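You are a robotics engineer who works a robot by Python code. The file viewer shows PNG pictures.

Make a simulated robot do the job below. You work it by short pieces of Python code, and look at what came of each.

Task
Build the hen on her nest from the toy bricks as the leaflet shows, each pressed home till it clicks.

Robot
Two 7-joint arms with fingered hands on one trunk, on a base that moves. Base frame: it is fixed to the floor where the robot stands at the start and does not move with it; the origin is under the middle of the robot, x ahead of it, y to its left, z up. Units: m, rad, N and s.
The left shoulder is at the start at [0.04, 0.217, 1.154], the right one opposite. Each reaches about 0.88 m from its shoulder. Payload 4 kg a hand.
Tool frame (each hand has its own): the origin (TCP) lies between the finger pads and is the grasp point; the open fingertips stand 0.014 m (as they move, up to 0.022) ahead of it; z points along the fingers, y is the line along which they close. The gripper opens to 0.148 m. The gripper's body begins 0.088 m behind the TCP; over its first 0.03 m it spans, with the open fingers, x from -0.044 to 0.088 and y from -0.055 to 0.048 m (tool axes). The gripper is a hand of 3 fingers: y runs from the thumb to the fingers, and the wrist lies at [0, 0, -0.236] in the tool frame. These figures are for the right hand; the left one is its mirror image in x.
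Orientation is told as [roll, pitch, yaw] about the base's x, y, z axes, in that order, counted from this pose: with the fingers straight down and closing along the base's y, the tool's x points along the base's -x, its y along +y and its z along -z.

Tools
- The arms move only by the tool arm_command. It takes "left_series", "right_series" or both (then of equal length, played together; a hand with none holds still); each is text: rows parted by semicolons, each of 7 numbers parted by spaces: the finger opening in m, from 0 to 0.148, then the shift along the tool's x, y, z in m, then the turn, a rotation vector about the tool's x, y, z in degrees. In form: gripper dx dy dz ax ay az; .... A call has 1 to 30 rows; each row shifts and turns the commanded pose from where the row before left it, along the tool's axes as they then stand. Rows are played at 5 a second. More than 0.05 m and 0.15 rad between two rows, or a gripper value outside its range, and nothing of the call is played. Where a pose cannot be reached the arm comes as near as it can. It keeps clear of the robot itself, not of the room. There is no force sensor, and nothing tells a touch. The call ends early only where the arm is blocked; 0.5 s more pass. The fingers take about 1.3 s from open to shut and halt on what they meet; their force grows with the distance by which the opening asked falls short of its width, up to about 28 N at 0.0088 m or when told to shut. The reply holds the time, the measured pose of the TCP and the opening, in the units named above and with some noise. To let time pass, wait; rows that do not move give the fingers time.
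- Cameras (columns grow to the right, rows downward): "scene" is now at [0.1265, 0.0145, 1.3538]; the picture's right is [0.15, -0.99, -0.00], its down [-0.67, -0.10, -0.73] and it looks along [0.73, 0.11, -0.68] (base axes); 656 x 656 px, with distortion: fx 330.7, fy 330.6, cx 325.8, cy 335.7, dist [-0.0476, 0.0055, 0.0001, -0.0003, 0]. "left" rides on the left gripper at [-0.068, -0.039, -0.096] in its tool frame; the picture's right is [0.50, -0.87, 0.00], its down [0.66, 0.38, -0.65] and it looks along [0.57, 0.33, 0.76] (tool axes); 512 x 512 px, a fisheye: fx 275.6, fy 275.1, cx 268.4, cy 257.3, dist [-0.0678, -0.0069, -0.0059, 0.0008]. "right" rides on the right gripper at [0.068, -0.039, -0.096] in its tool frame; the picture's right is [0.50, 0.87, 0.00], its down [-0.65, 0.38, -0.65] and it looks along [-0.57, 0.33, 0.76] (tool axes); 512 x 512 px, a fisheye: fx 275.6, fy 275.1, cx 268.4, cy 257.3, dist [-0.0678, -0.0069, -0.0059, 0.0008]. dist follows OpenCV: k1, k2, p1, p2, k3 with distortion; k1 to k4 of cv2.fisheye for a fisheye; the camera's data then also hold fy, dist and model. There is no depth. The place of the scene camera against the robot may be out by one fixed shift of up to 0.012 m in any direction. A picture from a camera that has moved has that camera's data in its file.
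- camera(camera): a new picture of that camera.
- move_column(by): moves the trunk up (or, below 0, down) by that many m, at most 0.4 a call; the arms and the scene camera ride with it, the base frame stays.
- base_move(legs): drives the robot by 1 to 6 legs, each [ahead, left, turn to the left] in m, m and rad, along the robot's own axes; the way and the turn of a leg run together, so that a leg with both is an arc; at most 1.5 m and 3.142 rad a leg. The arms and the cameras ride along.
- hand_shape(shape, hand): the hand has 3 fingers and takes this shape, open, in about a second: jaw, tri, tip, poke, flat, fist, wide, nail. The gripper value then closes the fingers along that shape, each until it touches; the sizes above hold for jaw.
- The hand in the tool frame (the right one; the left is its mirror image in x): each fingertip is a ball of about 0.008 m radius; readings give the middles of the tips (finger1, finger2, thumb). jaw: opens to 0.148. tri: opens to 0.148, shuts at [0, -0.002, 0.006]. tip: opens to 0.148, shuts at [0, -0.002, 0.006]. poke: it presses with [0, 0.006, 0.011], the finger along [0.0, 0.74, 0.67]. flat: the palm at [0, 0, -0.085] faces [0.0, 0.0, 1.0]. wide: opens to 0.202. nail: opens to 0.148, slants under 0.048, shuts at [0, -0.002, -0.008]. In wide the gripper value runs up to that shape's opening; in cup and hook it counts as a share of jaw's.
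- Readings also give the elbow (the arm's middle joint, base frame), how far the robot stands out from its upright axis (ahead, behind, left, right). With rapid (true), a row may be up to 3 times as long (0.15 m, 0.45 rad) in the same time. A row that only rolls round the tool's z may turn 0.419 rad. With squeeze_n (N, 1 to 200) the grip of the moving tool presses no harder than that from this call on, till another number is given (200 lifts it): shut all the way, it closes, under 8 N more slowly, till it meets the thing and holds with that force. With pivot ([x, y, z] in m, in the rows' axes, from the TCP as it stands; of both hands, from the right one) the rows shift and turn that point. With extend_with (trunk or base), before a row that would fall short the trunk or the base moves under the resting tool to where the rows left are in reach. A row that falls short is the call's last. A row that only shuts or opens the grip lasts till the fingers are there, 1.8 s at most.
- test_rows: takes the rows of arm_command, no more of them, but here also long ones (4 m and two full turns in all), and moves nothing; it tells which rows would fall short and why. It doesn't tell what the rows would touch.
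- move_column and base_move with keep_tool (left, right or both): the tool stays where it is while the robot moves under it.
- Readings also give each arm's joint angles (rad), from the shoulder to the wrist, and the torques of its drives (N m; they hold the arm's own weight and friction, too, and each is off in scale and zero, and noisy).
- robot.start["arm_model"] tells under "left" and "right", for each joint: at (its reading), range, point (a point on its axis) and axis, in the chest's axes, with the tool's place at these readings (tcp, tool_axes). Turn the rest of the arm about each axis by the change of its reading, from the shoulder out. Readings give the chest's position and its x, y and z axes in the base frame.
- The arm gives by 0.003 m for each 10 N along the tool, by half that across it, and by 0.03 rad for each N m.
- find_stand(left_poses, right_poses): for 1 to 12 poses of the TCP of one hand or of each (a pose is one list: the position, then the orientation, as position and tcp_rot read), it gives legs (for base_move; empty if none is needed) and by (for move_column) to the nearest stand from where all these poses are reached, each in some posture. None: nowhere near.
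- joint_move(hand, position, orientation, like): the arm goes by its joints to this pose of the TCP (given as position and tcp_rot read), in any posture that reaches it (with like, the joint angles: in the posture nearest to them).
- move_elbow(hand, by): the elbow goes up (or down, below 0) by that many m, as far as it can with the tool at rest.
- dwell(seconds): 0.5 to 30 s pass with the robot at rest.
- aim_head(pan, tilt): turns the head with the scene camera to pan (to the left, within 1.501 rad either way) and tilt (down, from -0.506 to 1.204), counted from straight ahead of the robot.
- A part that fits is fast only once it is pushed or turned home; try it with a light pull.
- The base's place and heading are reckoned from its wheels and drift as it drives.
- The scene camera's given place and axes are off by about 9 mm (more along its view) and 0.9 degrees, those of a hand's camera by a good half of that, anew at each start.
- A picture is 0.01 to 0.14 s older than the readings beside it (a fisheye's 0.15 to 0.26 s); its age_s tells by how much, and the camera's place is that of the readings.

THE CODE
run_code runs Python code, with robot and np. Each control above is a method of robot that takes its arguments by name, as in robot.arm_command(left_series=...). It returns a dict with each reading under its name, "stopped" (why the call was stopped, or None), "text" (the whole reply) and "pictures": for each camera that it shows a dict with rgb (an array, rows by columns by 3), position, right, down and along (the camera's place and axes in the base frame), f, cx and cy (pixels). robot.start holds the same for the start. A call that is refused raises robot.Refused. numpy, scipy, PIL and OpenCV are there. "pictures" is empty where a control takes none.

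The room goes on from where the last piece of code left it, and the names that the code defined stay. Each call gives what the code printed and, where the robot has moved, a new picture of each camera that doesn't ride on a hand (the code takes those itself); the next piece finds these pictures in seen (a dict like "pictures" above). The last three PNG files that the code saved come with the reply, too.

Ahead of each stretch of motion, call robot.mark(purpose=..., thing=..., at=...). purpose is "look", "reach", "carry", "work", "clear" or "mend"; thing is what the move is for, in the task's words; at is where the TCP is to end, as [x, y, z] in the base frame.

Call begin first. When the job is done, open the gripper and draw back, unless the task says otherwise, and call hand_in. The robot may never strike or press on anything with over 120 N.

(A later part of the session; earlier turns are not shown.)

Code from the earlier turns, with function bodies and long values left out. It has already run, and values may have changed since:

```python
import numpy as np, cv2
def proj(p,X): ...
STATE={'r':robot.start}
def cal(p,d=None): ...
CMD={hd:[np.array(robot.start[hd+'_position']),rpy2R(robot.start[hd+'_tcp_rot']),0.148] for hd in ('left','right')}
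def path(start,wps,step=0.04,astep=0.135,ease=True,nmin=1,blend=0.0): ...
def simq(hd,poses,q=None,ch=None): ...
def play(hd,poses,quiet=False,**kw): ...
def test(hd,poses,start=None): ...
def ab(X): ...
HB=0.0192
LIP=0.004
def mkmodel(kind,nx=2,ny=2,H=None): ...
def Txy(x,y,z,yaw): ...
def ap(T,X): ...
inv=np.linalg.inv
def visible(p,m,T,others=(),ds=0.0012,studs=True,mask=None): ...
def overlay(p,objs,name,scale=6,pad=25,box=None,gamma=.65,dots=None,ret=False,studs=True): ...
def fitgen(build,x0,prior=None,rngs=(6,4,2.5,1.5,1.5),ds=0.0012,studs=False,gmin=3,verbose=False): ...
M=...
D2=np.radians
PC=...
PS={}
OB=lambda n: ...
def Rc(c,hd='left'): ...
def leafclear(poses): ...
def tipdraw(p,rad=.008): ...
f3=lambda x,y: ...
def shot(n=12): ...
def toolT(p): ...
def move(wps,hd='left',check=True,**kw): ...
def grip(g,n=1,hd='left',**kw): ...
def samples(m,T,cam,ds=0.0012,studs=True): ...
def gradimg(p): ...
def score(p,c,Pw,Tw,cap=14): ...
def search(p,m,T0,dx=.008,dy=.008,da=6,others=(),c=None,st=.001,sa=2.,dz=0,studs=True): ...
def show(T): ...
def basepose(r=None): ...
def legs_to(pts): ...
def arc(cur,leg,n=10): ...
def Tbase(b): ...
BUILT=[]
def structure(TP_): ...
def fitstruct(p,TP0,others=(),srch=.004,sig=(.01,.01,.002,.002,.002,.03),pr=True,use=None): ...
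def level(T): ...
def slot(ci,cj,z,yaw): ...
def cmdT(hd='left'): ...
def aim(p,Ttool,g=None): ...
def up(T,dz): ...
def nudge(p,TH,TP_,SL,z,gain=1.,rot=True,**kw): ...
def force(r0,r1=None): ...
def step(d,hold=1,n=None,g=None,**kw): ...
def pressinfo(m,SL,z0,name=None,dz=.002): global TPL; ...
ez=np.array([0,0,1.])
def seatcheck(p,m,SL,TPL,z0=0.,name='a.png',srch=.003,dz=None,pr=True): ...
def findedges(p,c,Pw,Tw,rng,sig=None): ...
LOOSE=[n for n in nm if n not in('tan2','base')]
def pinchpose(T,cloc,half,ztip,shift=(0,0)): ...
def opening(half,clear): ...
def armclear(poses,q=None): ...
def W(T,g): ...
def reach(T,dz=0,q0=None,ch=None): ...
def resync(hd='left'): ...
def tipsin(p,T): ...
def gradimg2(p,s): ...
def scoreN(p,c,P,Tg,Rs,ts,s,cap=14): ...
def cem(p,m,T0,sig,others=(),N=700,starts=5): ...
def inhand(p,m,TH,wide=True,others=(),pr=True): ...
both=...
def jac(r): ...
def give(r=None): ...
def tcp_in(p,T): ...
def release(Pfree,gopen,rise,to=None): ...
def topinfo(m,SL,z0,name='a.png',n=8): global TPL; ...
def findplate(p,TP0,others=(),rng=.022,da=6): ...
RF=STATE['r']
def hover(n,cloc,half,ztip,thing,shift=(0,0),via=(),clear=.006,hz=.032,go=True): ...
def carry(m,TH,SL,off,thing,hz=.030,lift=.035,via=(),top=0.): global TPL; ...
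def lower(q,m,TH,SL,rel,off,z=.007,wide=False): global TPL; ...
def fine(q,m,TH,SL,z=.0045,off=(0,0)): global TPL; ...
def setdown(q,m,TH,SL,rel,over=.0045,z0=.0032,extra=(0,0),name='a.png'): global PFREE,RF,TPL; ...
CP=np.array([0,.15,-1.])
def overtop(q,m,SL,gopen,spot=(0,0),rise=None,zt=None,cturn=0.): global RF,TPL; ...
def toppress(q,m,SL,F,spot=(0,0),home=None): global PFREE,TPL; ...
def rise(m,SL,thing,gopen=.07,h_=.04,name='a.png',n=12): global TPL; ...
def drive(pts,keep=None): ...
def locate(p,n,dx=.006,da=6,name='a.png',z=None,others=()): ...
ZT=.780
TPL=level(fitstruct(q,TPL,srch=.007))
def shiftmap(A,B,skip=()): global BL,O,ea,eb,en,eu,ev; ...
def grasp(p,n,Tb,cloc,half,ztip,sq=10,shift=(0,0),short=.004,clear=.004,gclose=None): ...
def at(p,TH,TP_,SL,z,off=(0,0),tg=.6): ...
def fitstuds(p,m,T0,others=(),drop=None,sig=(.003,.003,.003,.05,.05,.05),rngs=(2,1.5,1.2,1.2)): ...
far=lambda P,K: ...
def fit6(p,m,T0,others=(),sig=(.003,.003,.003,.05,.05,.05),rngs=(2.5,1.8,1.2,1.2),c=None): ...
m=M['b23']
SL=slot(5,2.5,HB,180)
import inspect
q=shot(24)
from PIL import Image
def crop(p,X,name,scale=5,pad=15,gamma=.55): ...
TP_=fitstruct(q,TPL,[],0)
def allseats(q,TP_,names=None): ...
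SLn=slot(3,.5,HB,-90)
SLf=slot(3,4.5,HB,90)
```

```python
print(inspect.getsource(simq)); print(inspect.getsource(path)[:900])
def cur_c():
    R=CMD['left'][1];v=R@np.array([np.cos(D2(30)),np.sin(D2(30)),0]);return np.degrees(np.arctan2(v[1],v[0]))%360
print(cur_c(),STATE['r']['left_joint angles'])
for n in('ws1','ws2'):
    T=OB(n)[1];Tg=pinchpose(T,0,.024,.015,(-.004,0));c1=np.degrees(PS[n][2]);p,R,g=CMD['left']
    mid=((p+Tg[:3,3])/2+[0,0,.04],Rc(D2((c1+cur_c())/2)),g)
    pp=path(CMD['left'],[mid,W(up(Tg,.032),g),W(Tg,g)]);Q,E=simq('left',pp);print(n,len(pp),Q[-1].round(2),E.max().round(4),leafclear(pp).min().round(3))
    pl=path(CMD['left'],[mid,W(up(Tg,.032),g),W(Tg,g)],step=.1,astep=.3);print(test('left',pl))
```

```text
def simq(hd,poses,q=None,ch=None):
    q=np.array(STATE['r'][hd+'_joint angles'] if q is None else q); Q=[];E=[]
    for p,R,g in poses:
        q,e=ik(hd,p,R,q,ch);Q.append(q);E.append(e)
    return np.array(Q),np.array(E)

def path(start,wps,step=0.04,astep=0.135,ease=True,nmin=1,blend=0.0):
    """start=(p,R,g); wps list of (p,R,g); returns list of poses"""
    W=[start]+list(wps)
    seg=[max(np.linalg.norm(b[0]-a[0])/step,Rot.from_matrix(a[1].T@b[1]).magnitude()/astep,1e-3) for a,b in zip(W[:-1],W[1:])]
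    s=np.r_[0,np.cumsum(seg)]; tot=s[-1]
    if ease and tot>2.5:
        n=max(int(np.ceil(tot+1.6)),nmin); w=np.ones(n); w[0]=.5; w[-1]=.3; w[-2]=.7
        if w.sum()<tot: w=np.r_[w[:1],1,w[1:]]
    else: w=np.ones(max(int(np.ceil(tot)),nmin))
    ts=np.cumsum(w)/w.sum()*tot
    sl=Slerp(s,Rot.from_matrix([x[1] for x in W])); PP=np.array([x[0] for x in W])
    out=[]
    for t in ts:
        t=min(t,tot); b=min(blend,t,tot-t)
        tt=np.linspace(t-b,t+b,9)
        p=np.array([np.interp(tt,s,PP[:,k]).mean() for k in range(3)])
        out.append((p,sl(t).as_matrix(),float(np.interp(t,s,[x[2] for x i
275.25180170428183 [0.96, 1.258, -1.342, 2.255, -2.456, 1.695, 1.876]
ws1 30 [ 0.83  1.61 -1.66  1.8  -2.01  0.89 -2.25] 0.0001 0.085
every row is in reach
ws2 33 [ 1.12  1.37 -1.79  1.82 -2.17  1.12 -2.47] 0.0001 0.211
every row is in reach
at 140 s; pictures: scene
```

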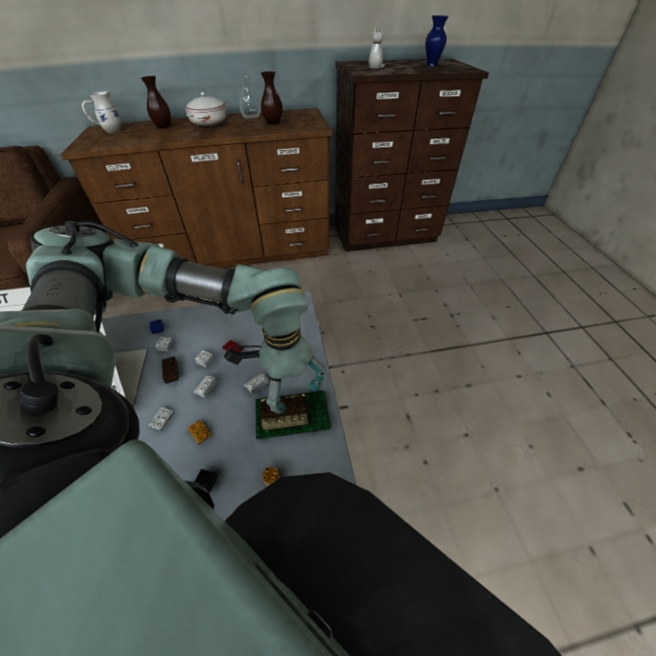

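```python
def mids(n,cloc,half,ztip,shift,c1,dz=.03,k=1):
    "waypoints that fix the way the hand turns, to third-finger azimuth c1 (deg, unwrapped)"
    Tg=pinchpose(OB(n)[1],cloc,half,ztip,shift);p,R,g=CMD['left'];c0=cur_c();g1=opening(half,.006);e=Tg[:3,3]+[0,0,.06]
    return [(p+(e-p)*(i+1)/(k+1)+[0,0,dz],Rc(D2(c0+(c1-c0)*(i+1)/(k+1))),g+(g1-g)*(i+1)/(k+1)) for i in range(k)]
p=hover('ws2',0,.024,.015,'white slope',(-.005,0),via=mids('ws2',0,.024,.015,(-.005,0),40.4,.02))
Tb=locate(p,'ws2',.01,10)
```

```text
35 every row is in reach leaflet 0.221 (np.float64(0.153), array([ 1.17,  1.42, -1.76,  1.89, -2.17,  1.22, -2.5 ]), np.float64(0.0002))
left t 148.0 p [ 0.7172 -0.1204  0.8341] rpy [   0.11    0.11 -109.66] err mm [-1.07 -0.67  1.1 ] deg [ 0.07 -0.15 -0.04] w 0.0718 stopped None
[1.127, 1.431, -1.714, 1.908, -2.194, 1.229, -2.492]
ws2 score 9.7 moved [0.4 3.7] (array([ 708.39, -124.74,  776.1 ]), array([ 0.  ,  0.  , 39.93])) 262 0.9
at 148 s; pictures: scene, a.png
```

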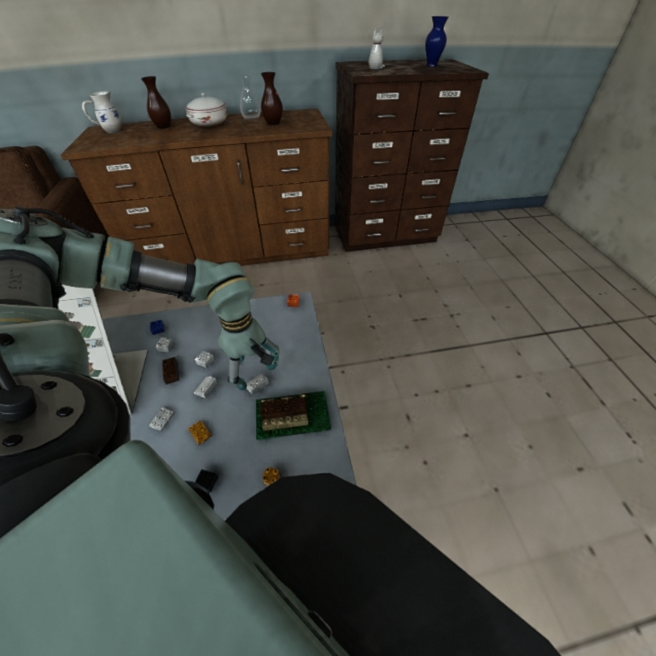

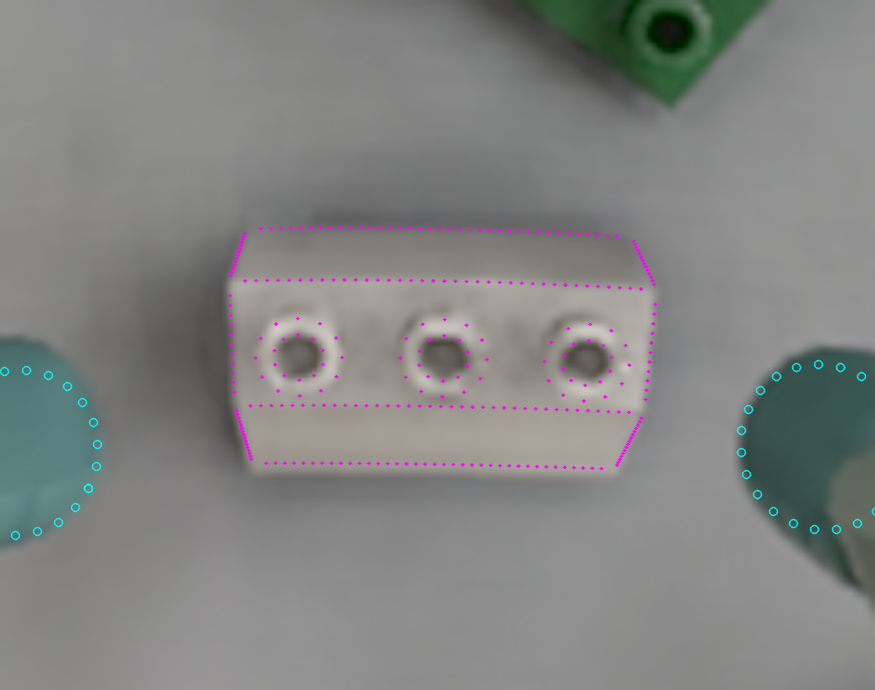

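```python
TP_=fitstruct(p,TPL,[],.006)
m=M['s23']
T6,x,info=fit6(p,m,Tb,[],rngs=(2.5,1.8,1.2,1.2));print(show(T6),info['med'])
overlay(p,[(m,Tb)]+structure(TP_),'a.png',3,30)
crop(p,ap(Tb,m['V']),'b.png',10,20,.8)
print(ZT, m['studs'], tipsin(p,Tb))
```

```text
plate (array([ 624.48, -210.21,  782.19]), array([ -0.03,  -0.03, -84.67])) n 836 med 0.155 inl 0.85
(array([ 709.19, -124.22,  776.05]), array([-0.42, -2.67, 40.01])) 0.155
0.78 [[-0.008 -0.016]
 [-0.008  0.   ]
 [-0.008  0.016]] [[-11.0, -41.2, 50.9], [53.0, -1.9, 51.3], [-12.9, 35.2, 51.0]]
at 148 s; pictures: a.png, b.png
```

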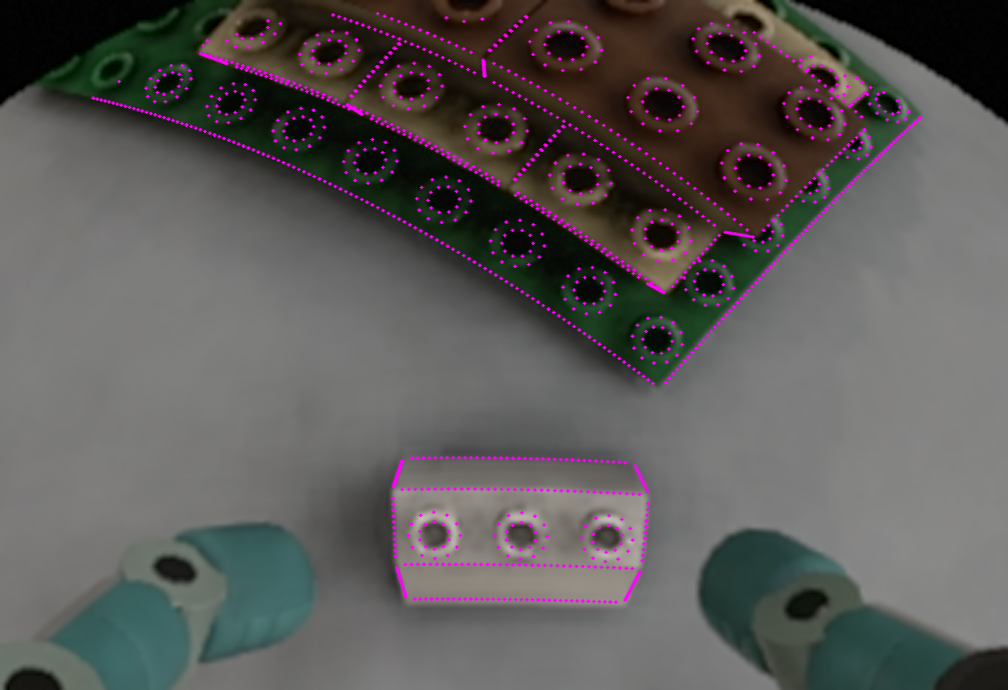

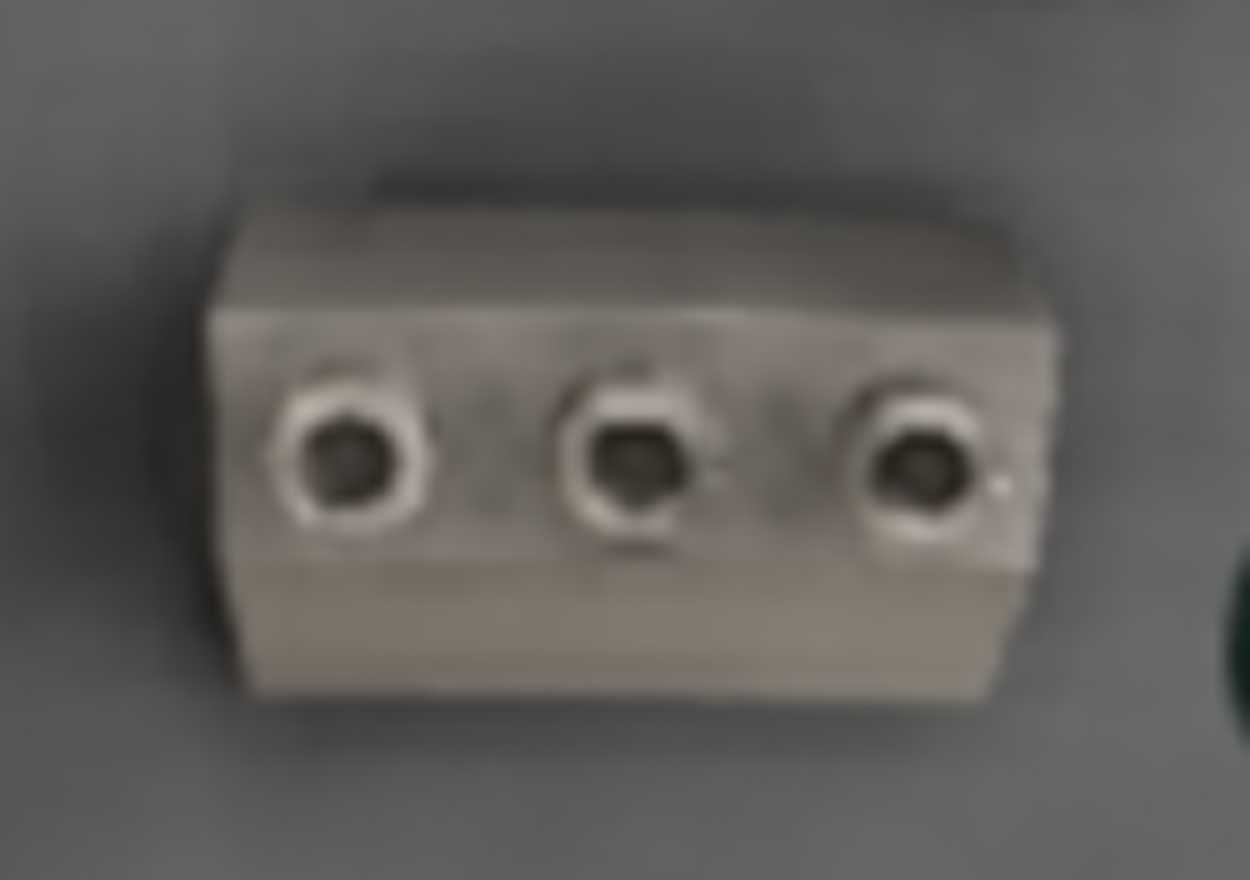

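```python
import copy
src=inspect.getsource(mkmodel);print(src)
def lipmodel(kind,lip):
    d=dict(globals());exec(src.replace('.004',repr(lip)).replace('0'+repr(lip),repr(lip)),d);return d['mkmodel']
```

```text
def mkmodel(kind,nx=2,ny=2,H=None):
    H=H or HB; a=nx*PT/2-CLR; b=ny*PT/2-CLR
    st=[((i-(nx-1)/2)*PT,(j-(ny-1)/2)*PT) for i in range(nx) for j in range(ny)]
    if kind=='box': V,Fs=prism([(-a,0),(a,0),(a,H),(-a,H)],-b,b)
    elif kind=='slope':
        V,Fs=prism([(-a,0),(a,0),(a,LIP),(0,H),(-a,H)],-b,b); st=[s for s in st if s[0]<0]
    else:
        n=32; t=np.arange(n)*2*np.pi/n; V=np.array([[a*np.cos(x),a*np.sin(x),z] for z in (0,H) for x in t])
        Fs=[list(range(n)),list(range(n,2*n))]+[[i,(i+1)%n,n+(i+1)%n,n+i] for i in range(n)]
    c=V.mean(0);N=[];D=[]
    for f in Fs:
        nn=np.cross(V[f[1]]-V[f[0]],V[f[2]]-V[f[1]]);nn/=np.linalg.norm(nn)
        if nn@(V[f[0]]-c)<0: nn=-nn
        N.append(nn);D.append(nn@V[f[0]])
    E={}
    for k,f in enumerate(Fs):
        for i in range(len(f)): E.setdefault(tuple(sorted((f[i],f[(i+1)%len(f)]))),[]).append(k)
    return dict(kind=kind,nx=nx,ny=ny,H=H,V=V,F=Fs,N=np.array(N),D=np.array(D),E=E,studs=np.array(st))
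at 148 s; pictures: none, as the robot has not moved
```

```python
L0=LIP
for LIP in (.004,.005,.0055,.006,.0064,.007):
    mm=mkmodel('slope',2,3);c=cal(p)
    xx,info=fitgen(lambda x:[(p,c,[(mm,Txy(x[0],x[1],x[3],x[2]),1)])],[Tb[0,3],Tb[1,3],np.arctan2(Tb[1,0],Tb[0,0]),Tb[2,3]],None,rngs=(2,1.5,1.2),studs=True)
    T6,x,i6=fit6(p,mm,Txy(xx[0],xx[1],xx[3],xx[2]),[],rngs=(2.5,1.8,1.2,1.2))
    print(LIP,(xx*1000).round(1),info['med'],info['inl'],show(T6),i6['med'])
LIP=L0
```

```text
0.004 [ 708.6 -124.6  698.7  775.4] 0.18 0.92 (array([ 709.2 , -124.22,  776.04]), array([-0.44, -2.68, 40.01])) 0.152
0.005 [ 708.6 -124.6  694.2  775.7] 0.226 0.79 (array([ 709.  , -124.37,  775.73]), array([-0.37, -1.73, 39.91])) 0.156
0.0055 [ 708.7 -124.6  696.   775.7] 0.228 0.9 (array([ 708.96, -124.4 ,  775.45]), array([-0.38, -1.33, 39.89])) 0.135
0.006 [ 708.7 -124.5  697.8  775.4] 0.163 0.96 (array([ 708.93, -124.42,  775.16]), array([-0.37, -0.94, 39.92])) 0.131
0.0064 [ 708.7 -124.5  698.1  775.1] 0.145 0.98 (array([ 708.91, -124.43,  774.93]), array([-0.38, -0.64, 39.95])) 0.158
0.007 [ 708.8 -124.4  697.6  774.6] 0.144 0.96 (array([ 708.86, -124.48,  774.61]), array([-0.38, -0.17, 39.96])) 0.206
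at 148 s; pictures: none, as the robot has not moved
```

```python
LIP=.0064;M['s23']=mkmodel('slope',2,3);M['s22']=mkmodel('slope',2,2);m=M['s23']
def locate(p,n,dx=.006,da=6,name='a.png',z=None,others=(),sz=.003):
    m,T=OB(n);T=up(T,0 if z is None else z-ZT);c=cal(p);P,Tg,K=visible(p,m,T,others,.002);g=np.arange(-dx,dx+1e-6,.001);best=(-9,None)
    for a in np.arange(-da,da+.1,2.):
        Tn=np.array([T@Txy(x,y,0,D2(a)) for x in g for y in g]);s=scoreN(p,c,P,Tg,Tn[:,:3,:3],Tn[:,:3,3],1.2)
        if s.max()>best[0]:best=(s.max(),Tn[s.argmax()])
    s,Ts=best
    xx,info=fitgen(lambda x:[(p,c,[(m,Txy(x[0],x[1],x[3],x[2]),1)]+[(a,b,0) for a,b in others])],[Ts[0,3],Ts[1,3],np.arctan2(Ts[1,0],Ts[0,0]),T[2,3]],lambda x:np.array([(x[3]-ZT)/sz]),rngs=(3,2,1.5,1.2),studs=True)
    d=xx[:2]-PS[n][:2];PS[n]=xx[:3].copy();T=Txy(xx[0],xx[1],xx[3],xx[2]);print(n,'score %.1f'%s,'moved',(d*1000).round(1),show(T),info['n'],info['inl'])
    if name:overlay(p,[(m,T)],name,5,45,dots=tipdraw(p,.008),gamma=.5)
    return T
Tb=locate(p,'ws2',.003,0,None,z=.776)
TH=grasp(p,'ws2',Tb,0,.024,.015,12,(-.005,0))
```

```text
ws2 score 10.4 moved [0.3 0.2] (array([ 708.69, -124.51,  775.16]), array([ 0.  ,  0.  , 39.99])) 283 0.98
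ws2 score 9.7 moved [-1.4 -1.7] (array([ 707.25, -126.18,  778.57]), array([ 0.  ,  0.  , 39.96])) 270 0.9
 tips before closing [[-4.2, -35.9, 12.7], [56.8, -0.4, 12.7], [-5.8, 35.4, 12.1]]
 rest mm [-1.8 -1.4  2.7]
left t 151.7 p [ 0.717  -0.1179  0.801 ] rpy [  -0.06    0.06 -109.89] err mm [-0.36 -1.45  2.15] deg [ 0.09 -0.01  0.13] w 0.0458 stopped None
[[-0.0254, 0.0208, 0.0047], [0.0114, 0.0067, 0.0001], [0.0003, -0.0319, 0.0047]]
score 10.7 n 219 med 0.143 inl 0.95 sd deg [0.29 0.17 0.2 ] 
 tips in piece [[-4.8, -29.4, 14.6], [22.9, -1.1, 17.5], [-3.6, 29.2, 14.8]] world (array([ 712.1 , -123.61,  781.4 ]), array([-0.17, -3.75, 45.2 ]))
at 152 s; pictures: scene, b.png
```

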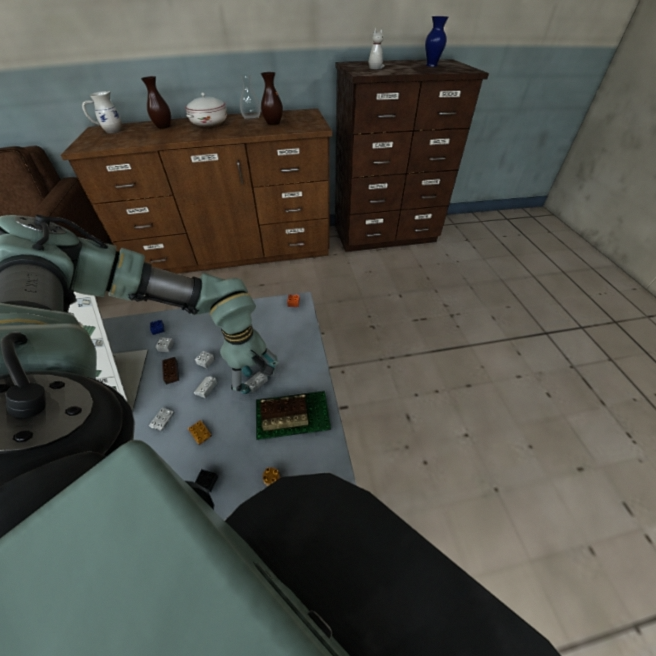

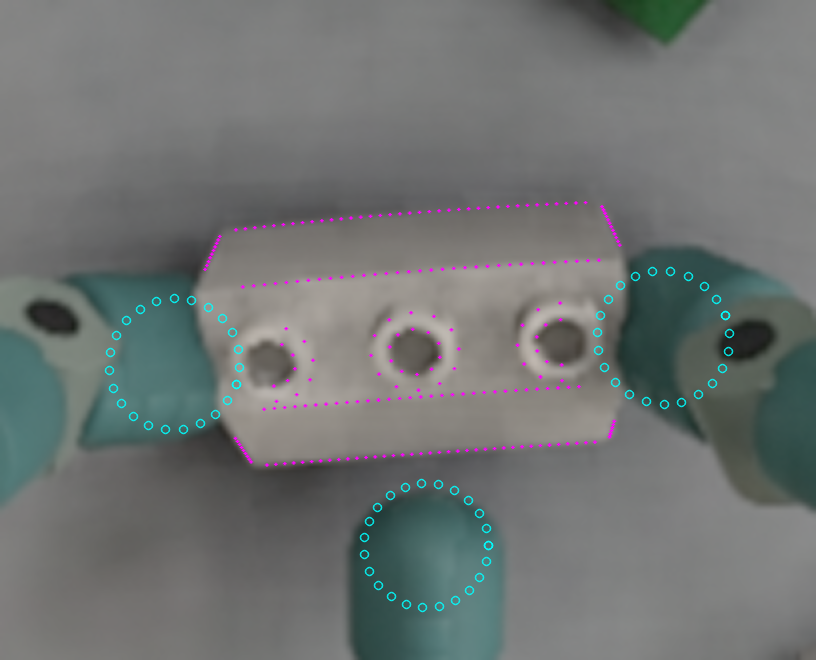

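```python
SL=SLf
q,TH,rel=carry(m,TH,SL,(.005,0),'white slope',hz=.026,lift=.045)
```

```text
11 every row is in reach leaflet 0.215 (np.float64(0.152), array([ 1.19,  1.31, -1.73,  2.06, -2.32,  1.38, -2.88]), np.float64(0.0002))
left t 154.0 p [ 0.6703 -0.1828  0.8519] rpy [   0.     -0.06 -144.39] err mm [0.86 1.53 0.42] deg [-0.03  0.05  0.33] w 0.0462 stopped None
[1.25, 1.328, -1.791, 2.082, -2.307, 1.36, -2.868] [[-0.0292, 0.0174, 0.0059], [0.0114, 0.0067, 0.0001], [0.0005, -0.0318, 0.0057]]
score 9.6 n 210 med 0.11 inl 0.92 sd deg [0.36 0.26 0.28] 
 tips in piece [[-3.9, -28.8, 14.5], [25.6, 1.2, 19.6], [-3.6, 28.6, 14.5]] world (array([ 658.45, -184.44,  833.27]), array([ 0.19, -1.05,  4.66]))
plate (array([ 621.25, -213.  ,  785.39]), array([ -0.03,  -0.02, -84.69])) n 1578 med 0.137 inl 0.89
piece in its slot: mm, deg (array([ 7.66,  0.99, 28.7 ]), array([ 0.21, -1.08, -0.65]))
at 154 s; pictures: scene, a.png
```

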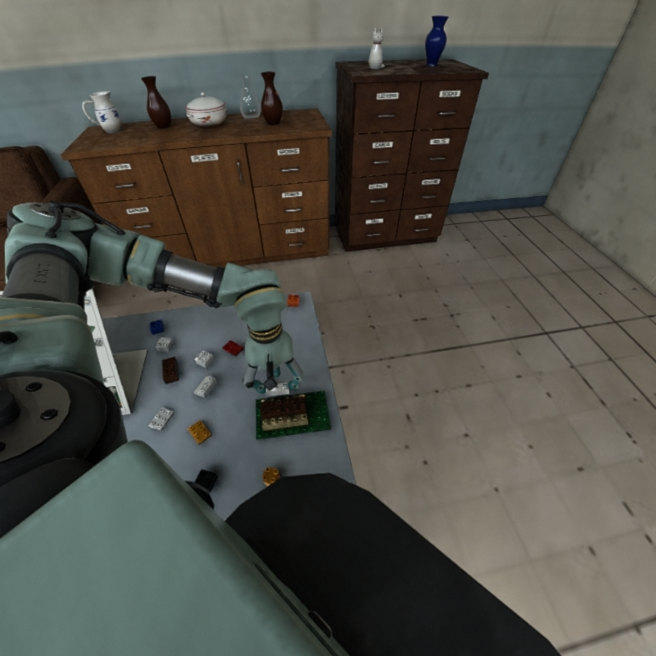

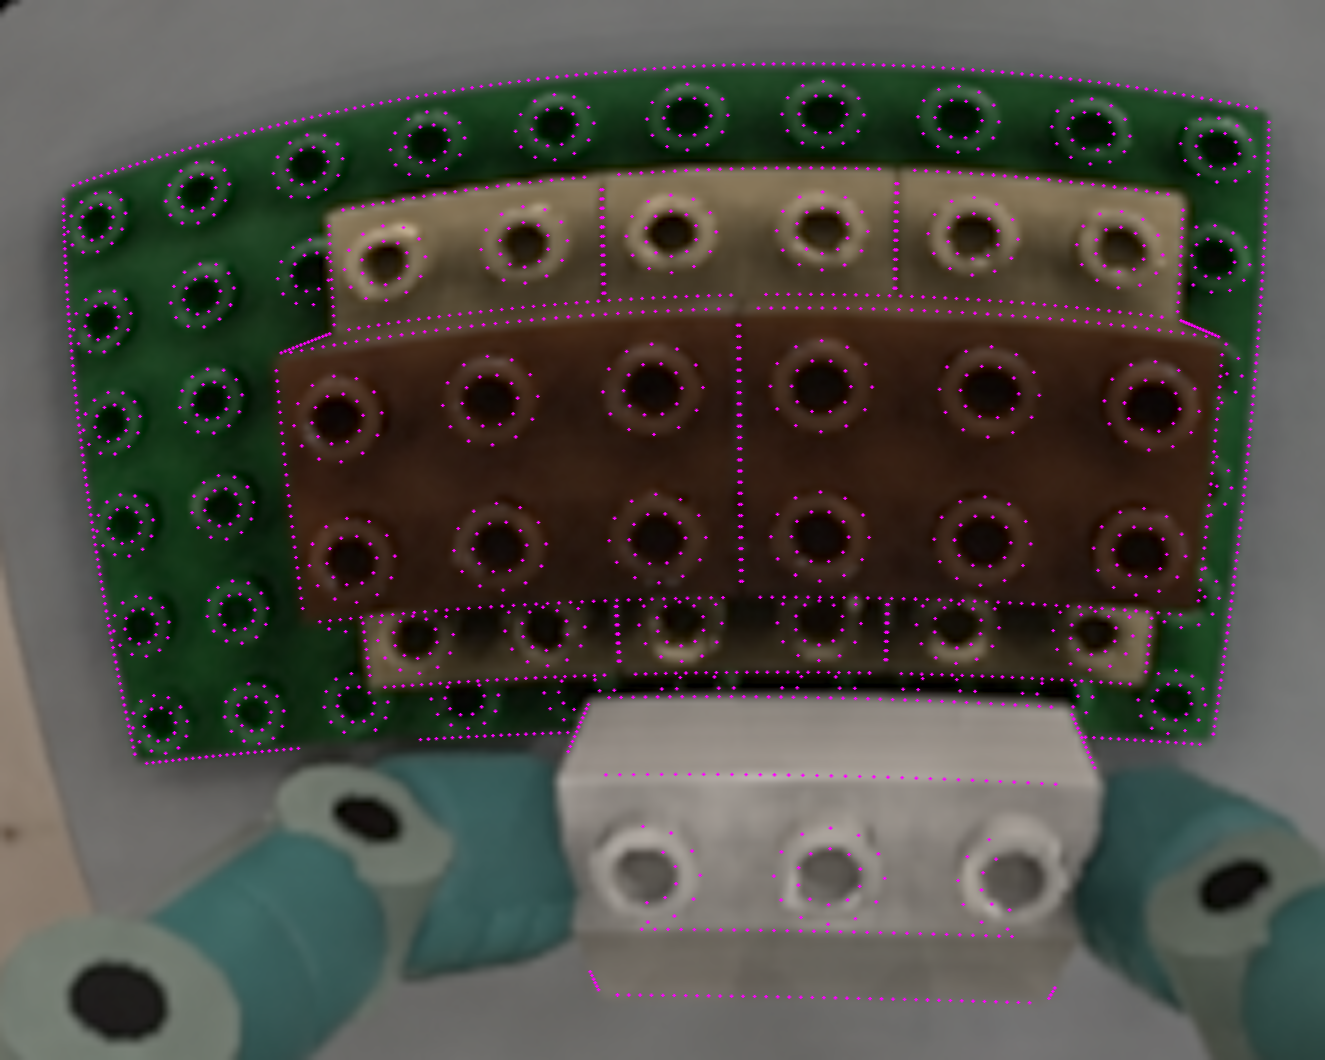

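```python
q,TH,rel=lower(q,m,TH,SL,rel,(.002,0))
```

```text
left t 155.5 p [ 0.664  -0.1868  0.8309] rpy [  -0.34   -0.57 -144.04] err mm [-0.07 -1.14  1.23] deg [0.11 0.05 0.02] w 0.0462 stopped None
score 10.4 n 166 med 0.141 inl 0.98 sd deg [0.37 0.22 0.26] 
 tips in piece [[-4.3, -28.9, 14.6], [25.6, 0.8, 19.4], [-3.4, 28.6, 14.6]] world (array([ 653.83, -188.42,  811.48]), array([ 0.18, -1.16,  5.79]))
plate (array([ 622.89, -212.49,  785.9 ]), array([  0.  ,  -0.02, -84.61])) n 1321 med 0.148 inl 0.88
piece in its slot: mm, deg (array([ 1.06, -2.95,  6.39]), array([ 0.21, -1.16,  0.4 ]))
at 155 s; pictures: scene, a.png
```

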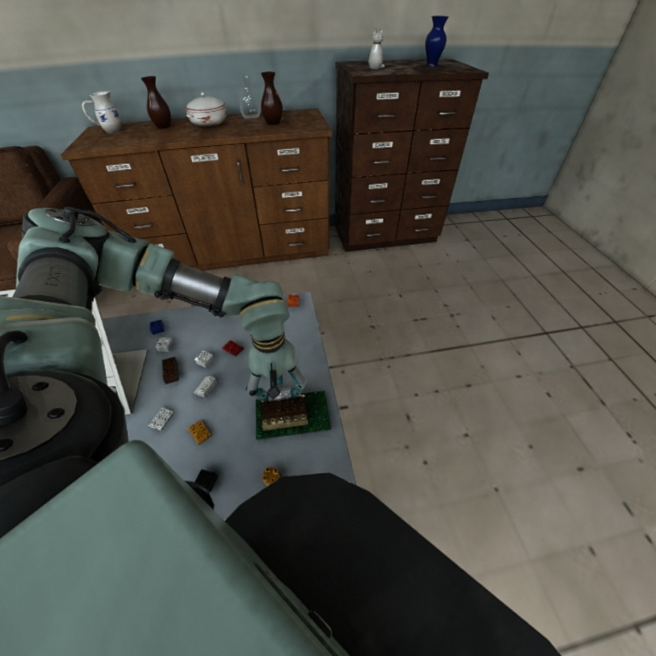

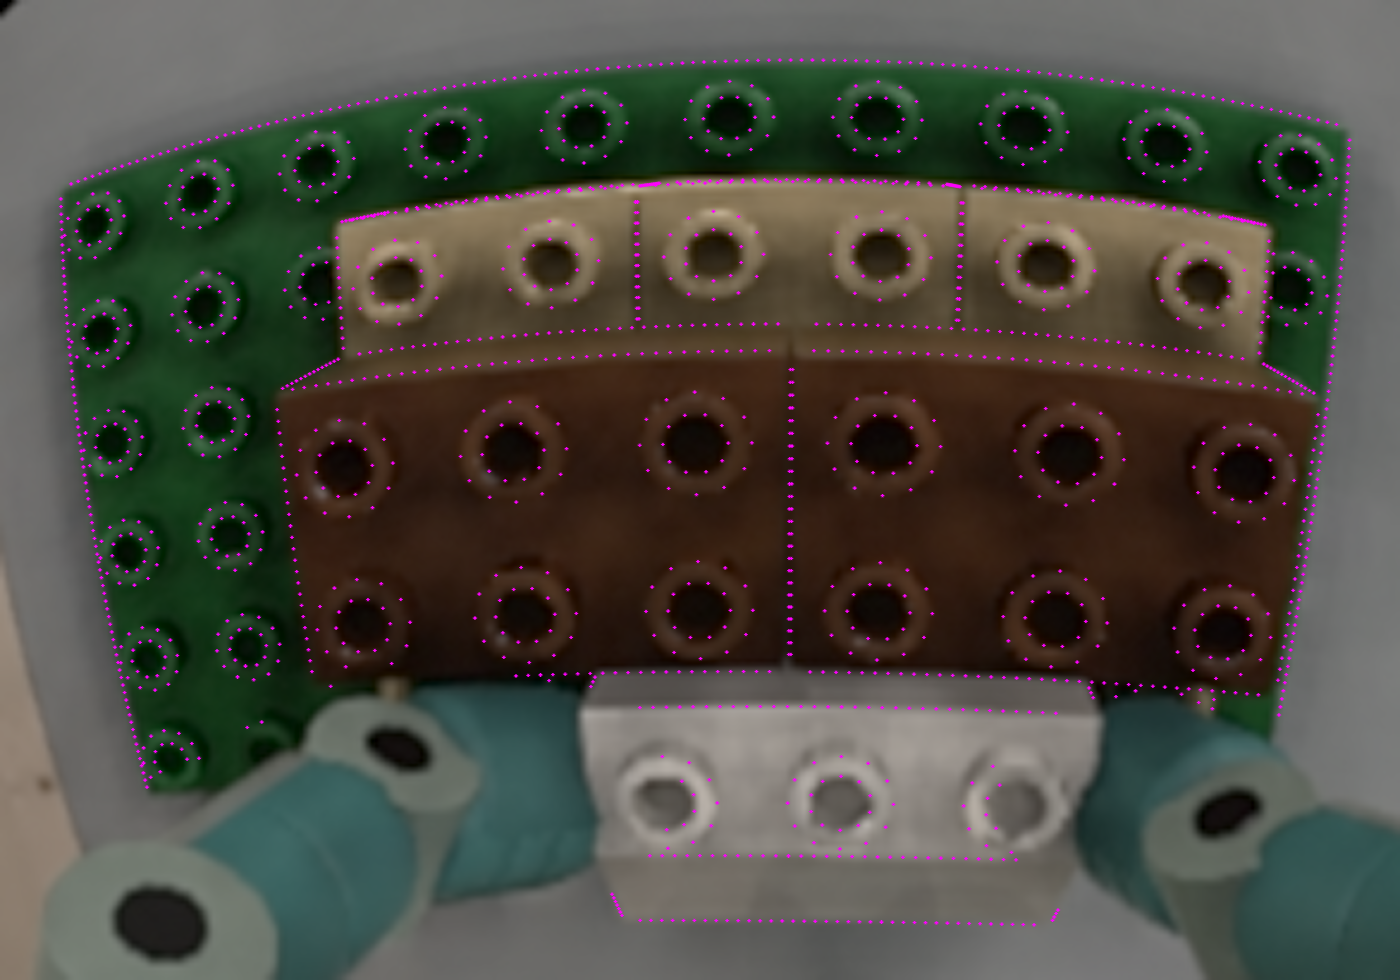

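```python
q,TH,rel=fine(q,m,TH,SL,z=.0052,off=(.0004,0))
```

```text
left t 156.1 p [ 0.6643 -0.1845  0.8304] rpy [  -0.34   -1.26 -144.5 ] err mm [ 0.91 -1.68  2.06] deg [-0.11 -0.08 -0.03] w 0.0462 stopped None
score 10.7 n 161 med 0.149 inl 0.94 sd deg [0.36 0.26 0.25] 
 tips in piece [[-4.5, -28.8, 15.0], [25.4, 0.9, 19.7], [-3.6, 28.6, 15.0]] world (array([ 652.03, -185.68,  811.07]), array([-0.27, -0.63,  5.3 ]))
plate (array([ 621.86, -211.66,  787.11]), array([ -0.04,  -0.05, -84.61])) n 1200 med 0.154 inl 0.87
piece in its slot: mm, deg (array([ 0.47, -1.  ,  4.8 ]), array([-0.22, -0.67, -0.09]))
at 156 s; pictures: scene, a.png
```

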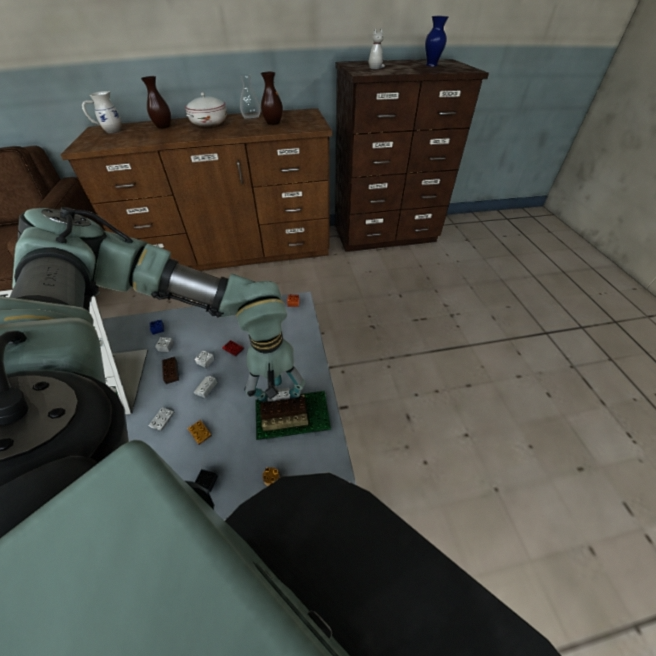

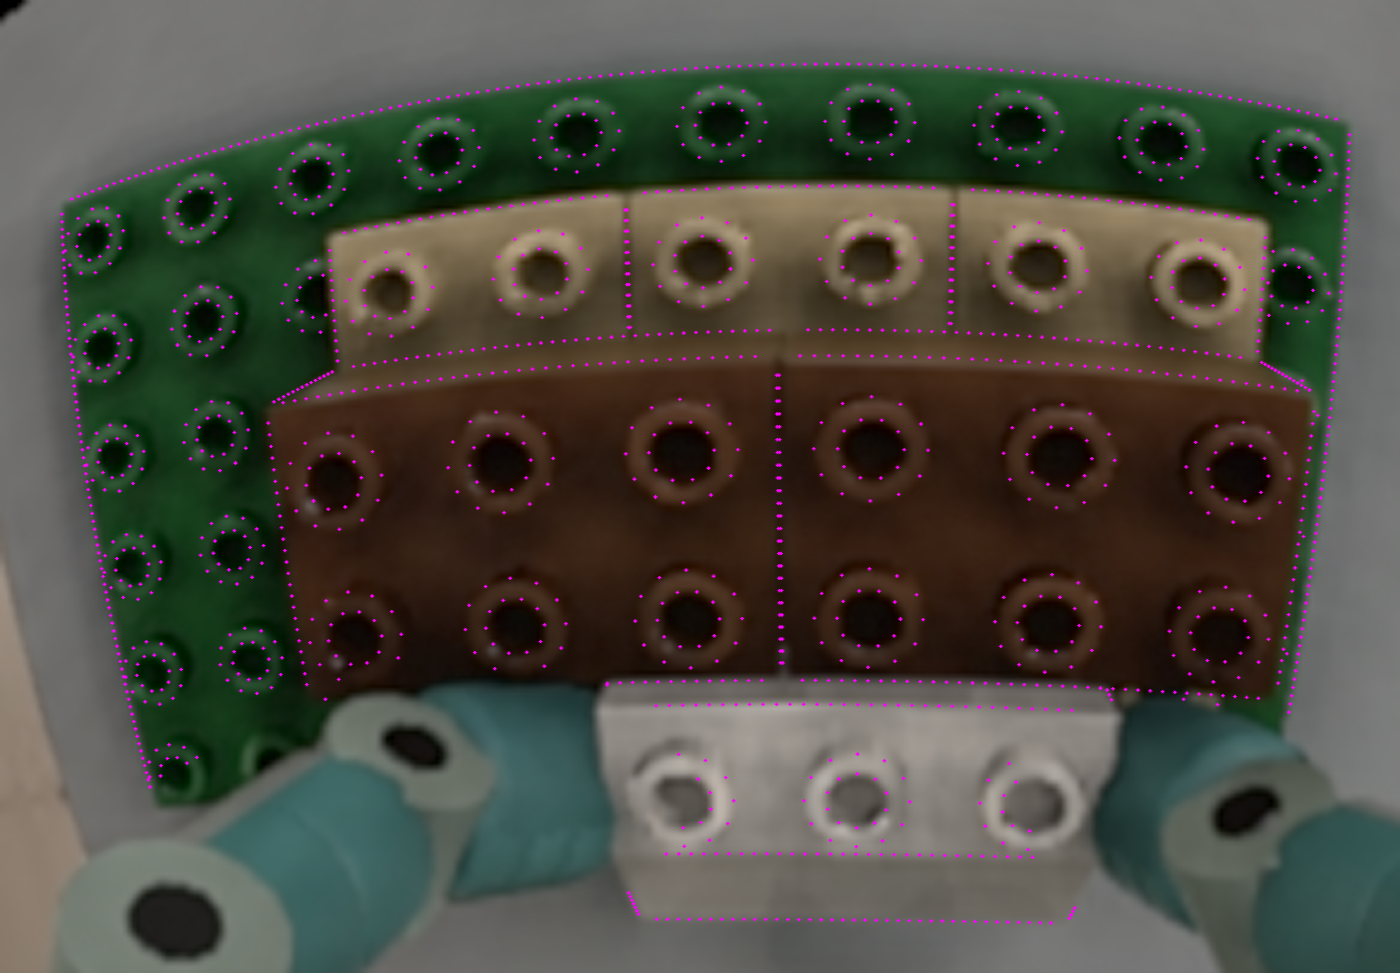

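```python
robot.mark(purpose='work',thing='white slope',at=list(map(float,(TPL@SL@inv(TH))[:3,3])))
q,TH,rel=setdown(q,m,TH,SL,rel,over=.004)
```

```text
left t 156.9 p [ 0.6621 -0.1811  0.8261] rpy [  -0.34   -1.38 -144.39] err mm [-0.74  0.18  3.37] deg [-0.18  0.02  0.08] w 0.0462 stopped None
F [1.2 1.  7.8] [[-0.0298, 0.018, 0.0058], [0.0114, 0.0067, 0.0001], [0.0005, -0.0318, 0.0057]]
score 11.3 n 157 med 0.095 inl 0.95 sd deg [0.43 0.29 0.33] 
 tips in piece [[-5.2, -29.6, 15.4], [24.9, 0.8, 20.4], [-4.0, 28.7, 15.5]] world (array([ 652.03, -184.56,  806.48]), array([-0.41, -0.09,  5.54]))
plate (array([ 621.43, -211.57,  784.9 ]), array([ -0.03,   0.01, -84.28])) n 1220 med 0.147 inl 0.88
piece in its slot: mm, deg (array([ 1.13, -0.18,  2.4 ]), array([-0.41, -0.12, -0.19]))
at 157 s; pictures: scene, a.png
```

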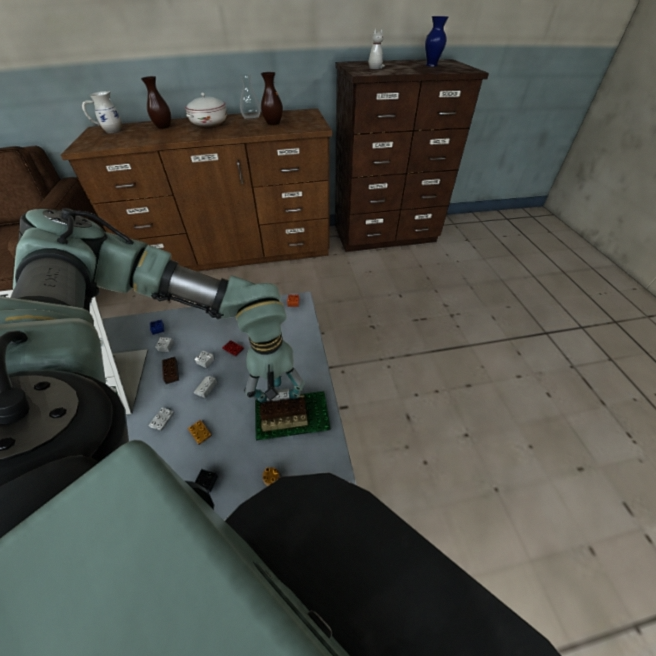

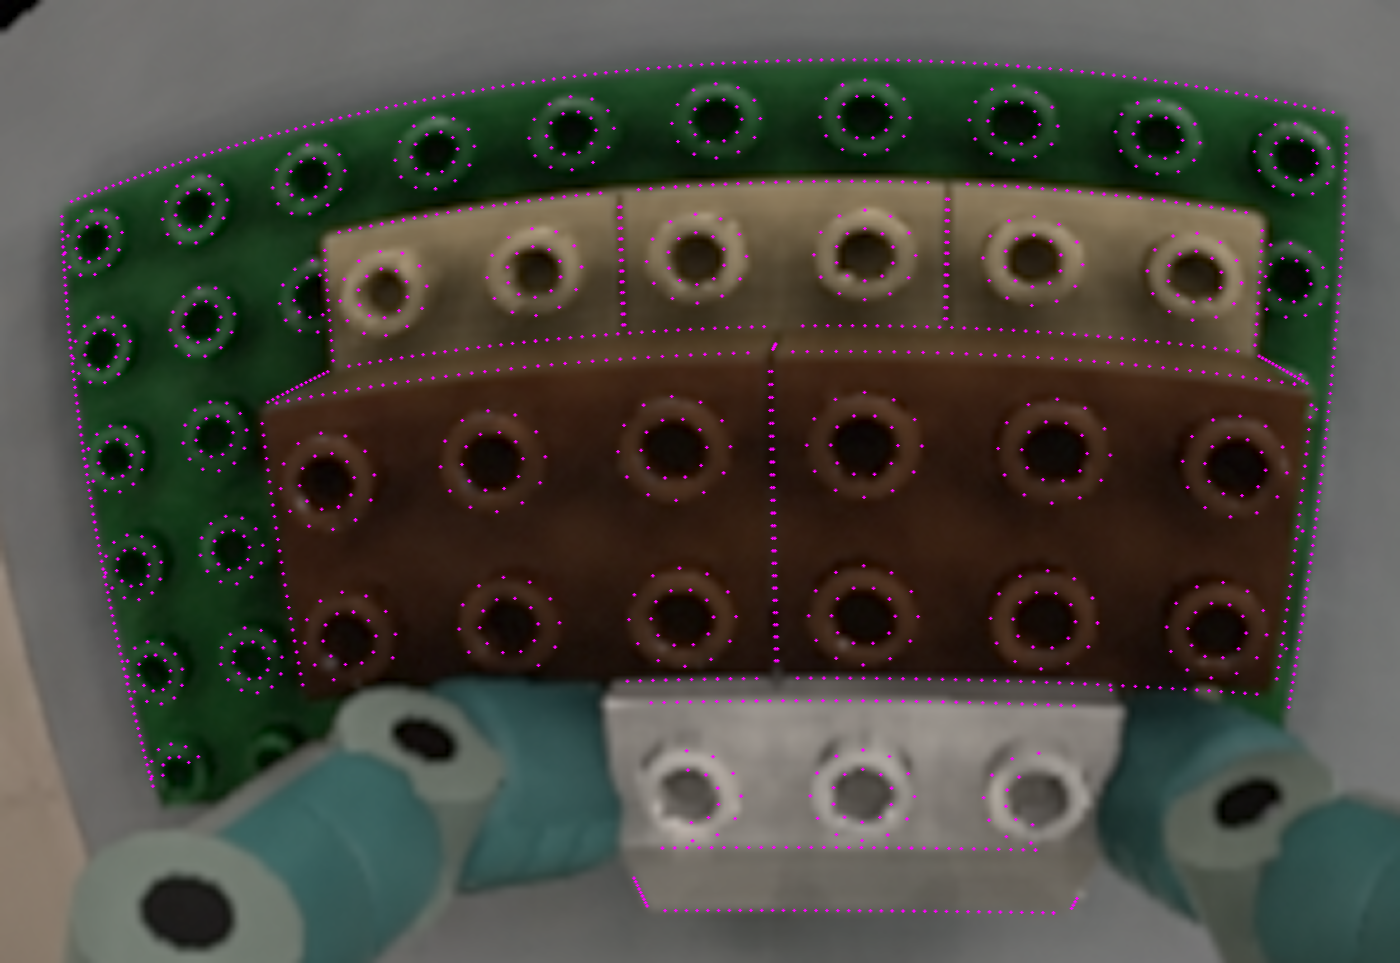

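```python
def gpress(q,m,TH,SL,more,name='a.png',lat=(0,0)):
    global TPL
    p,R,g=CMD['left'];n=max(1,int(np.ceil(more/.004)));d=(TPL@SL)[:3,:2]@np.array(lat);pp=[(p+(CP*more+d)*(i+1)/n,R,g) for i in range(n)];pp+=[pp[-1]]*2
    play('left',pp);print('F',force(RF).round(1),STATE['r']['left_fingertips'])
    q=shot(8);TH,TPL,rel=both(q,m,TH,SL,TPL,name=name);return q,TH,rel
q,TH,rel=gpress(q,m,TH,SL,.006)
```

```text
left t 157.7 p [ 0.6624 -0.1825  0.8233] rpy [  -0.46   -1.32 -144.39] err mm [-0.44 -2.12  6.57] deg [-0.05  0.04  0.08] w 0.0472 stopped None
F [ 0.3  2.  18.4] [[-0.0298, 0.018, 0.0058], [0.0114, 0.0067, 0.0001], [-0.0001, -0.0316, 0.0048]]
score 11.1 n 151 med 0.105 inl 0.96 sd deg [0.34 0.24 0.27] 
 tips in piece [[-4.7, -29.6, 12.9], [25.3, 0.7, 19.2], [-3.5, 28.2, 13.7]] world (array([ 650.62, -184.64,  805.12]), array([0.11, 2.96, 5.76]))
plate (array([ 621.11, -211.7 ,  785.2 ]), array([ -0.03,   0.09, -84.51])) n 1189 med 0.168 inl 0.86
piece in its slot: mm, deg (array([-0.05,  0.14,  0.71]), array([0.03, 2.93, 0.27]))
at 158 s; pictures: scene, a.png
```

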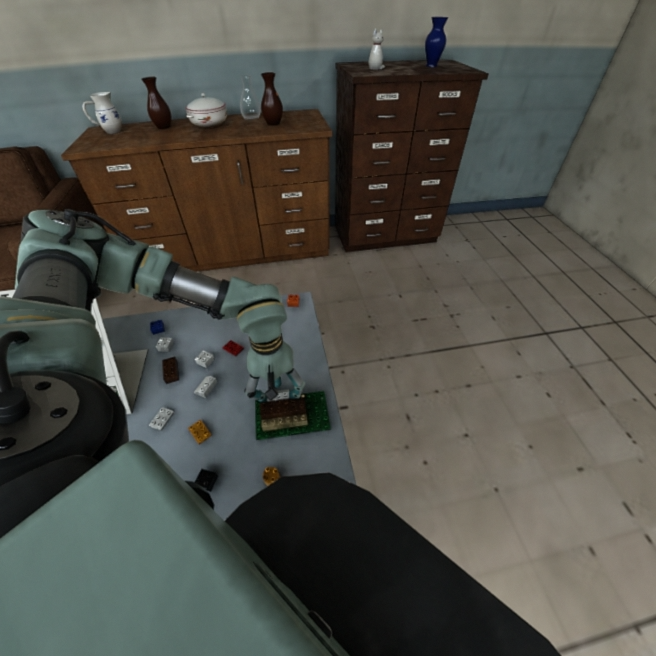

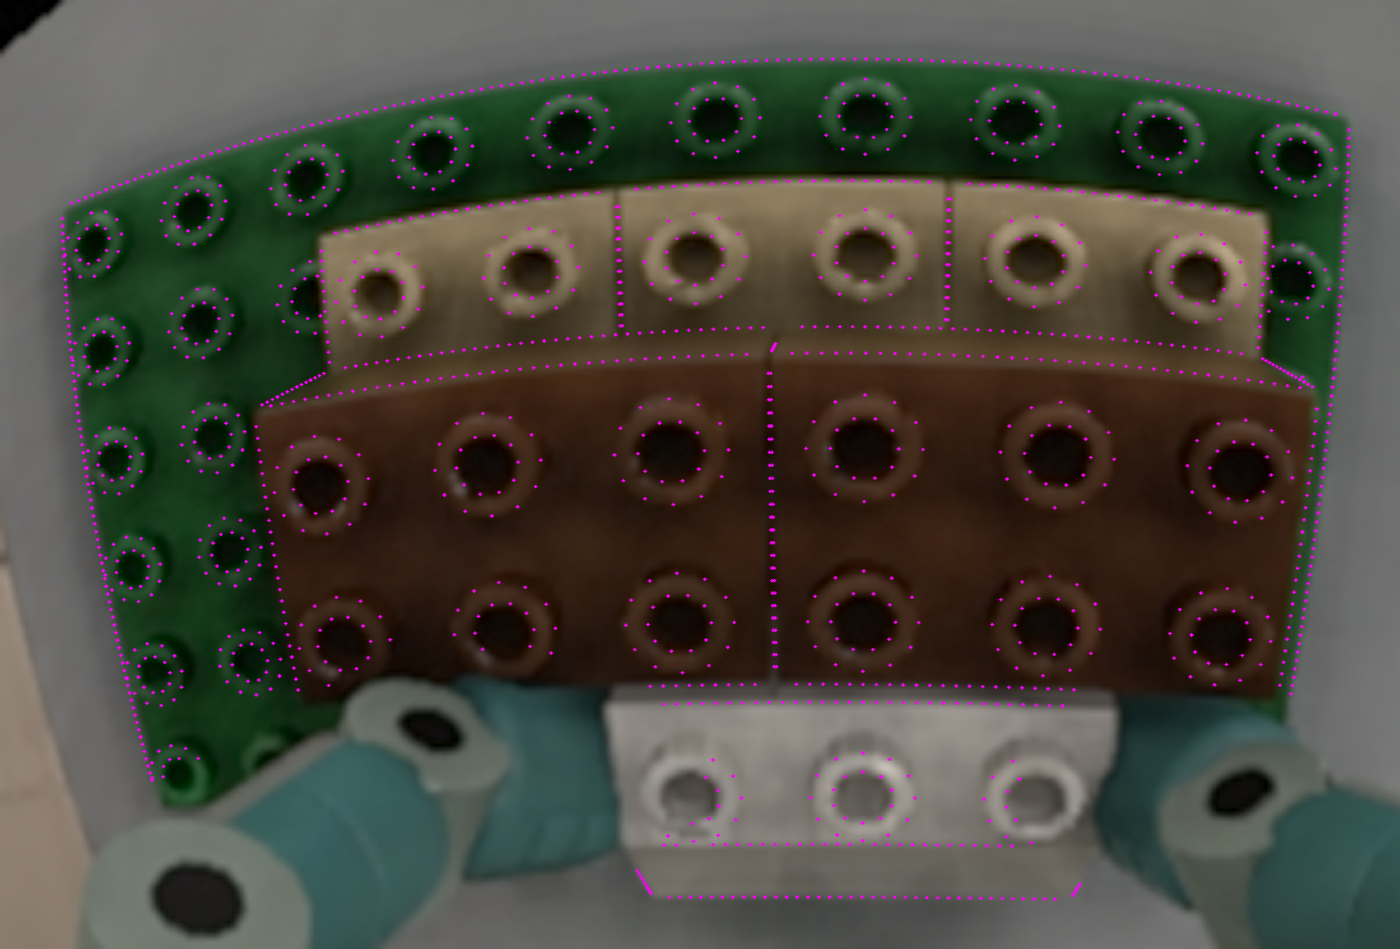

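```python
def overtop(q,m,SL,gopen,spot=(0,0),zt=None,cturn=0.,dn=.001,away=(0,0),z0=.0032):
    "let go, rise over the piece and shut the fingers above it"
    global RF,TPL
    p,R,g=CMD['left'];Tw=TPL@SL;Tp=toolT(q);Rt=Tp[:3,:3];c=np.arctan2(*(Rt@np.array([np.cos(D2(30)),np.sin(D2(30)),0]))[[1,0]])
    yaw=np.arctan2(Tw[1,0],Tw[0,0]);c=yaw+np.round((c-yaw)/(np.pi/2))*np.pi/2+cturn
    zt=m['H']+.0032+.0041+.0093+.006+.005 if zt is None else zt
    top=PFREE-ez*(.0032-z0)+ap(Tw,[spot[0],spot[1],zt])-Tp[:3,3];Rn=Rc(c);aw=Tw[:3,:2]@np.array(away)
    P0=PFREE-ez*dn;h_=top[2]-P0[2]
    pp=[(P0,R,g),(P0,R,(g+gopen)/2),(P0+aw*.5,R,gopen),(P0+aw+ez*.007,R,gopen),(P0+aw+ez*(h_*.75),R,gopen),((P0+top)/2+ez*(h_/2+.001),Rn,gopen*.7),(top,Rn,gopen*.35),(top,Rn,0.),(top,Rn,0.)]
    play('left',pp,squeeze_n=15);RF=STATE['r']
    q=shot(8);TPL=level(fitstruct(q,TPL,[(m,up(Tw,z0))],.005));print('tips in slot',tipsin(q,TPL@SL))
    overlay(q,structure(TPL)+[(m,up(TPL@SL,z0))],'a.png',4,12);return q
q=overtop(q,m,SL,opening(.024,.001),(-.0105,0),dn=.0035,away=(.002,0),z0=.001)
```

```text
left t 161.4 p [ 0.6391 -0.1832  0.8526] rpy [  -0.11   -0.4  -144.44] err mm [-0.42  1.92  0.33] deg [-0.14  0.39  0.07] w 0.0 stopped None
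plate (array([ 619.57, -212.62,  785.45]), array([ -0.02,  -0.01, -84.89])) n 1436 med 0.151 inl 0.89
tips in slot [[-12.7, -3.8, 41.5], [-2.8, 0.9, 41.8], [-12.4, 6.4, 41.8]]
at 161 s; pictures: scene, a.png
```

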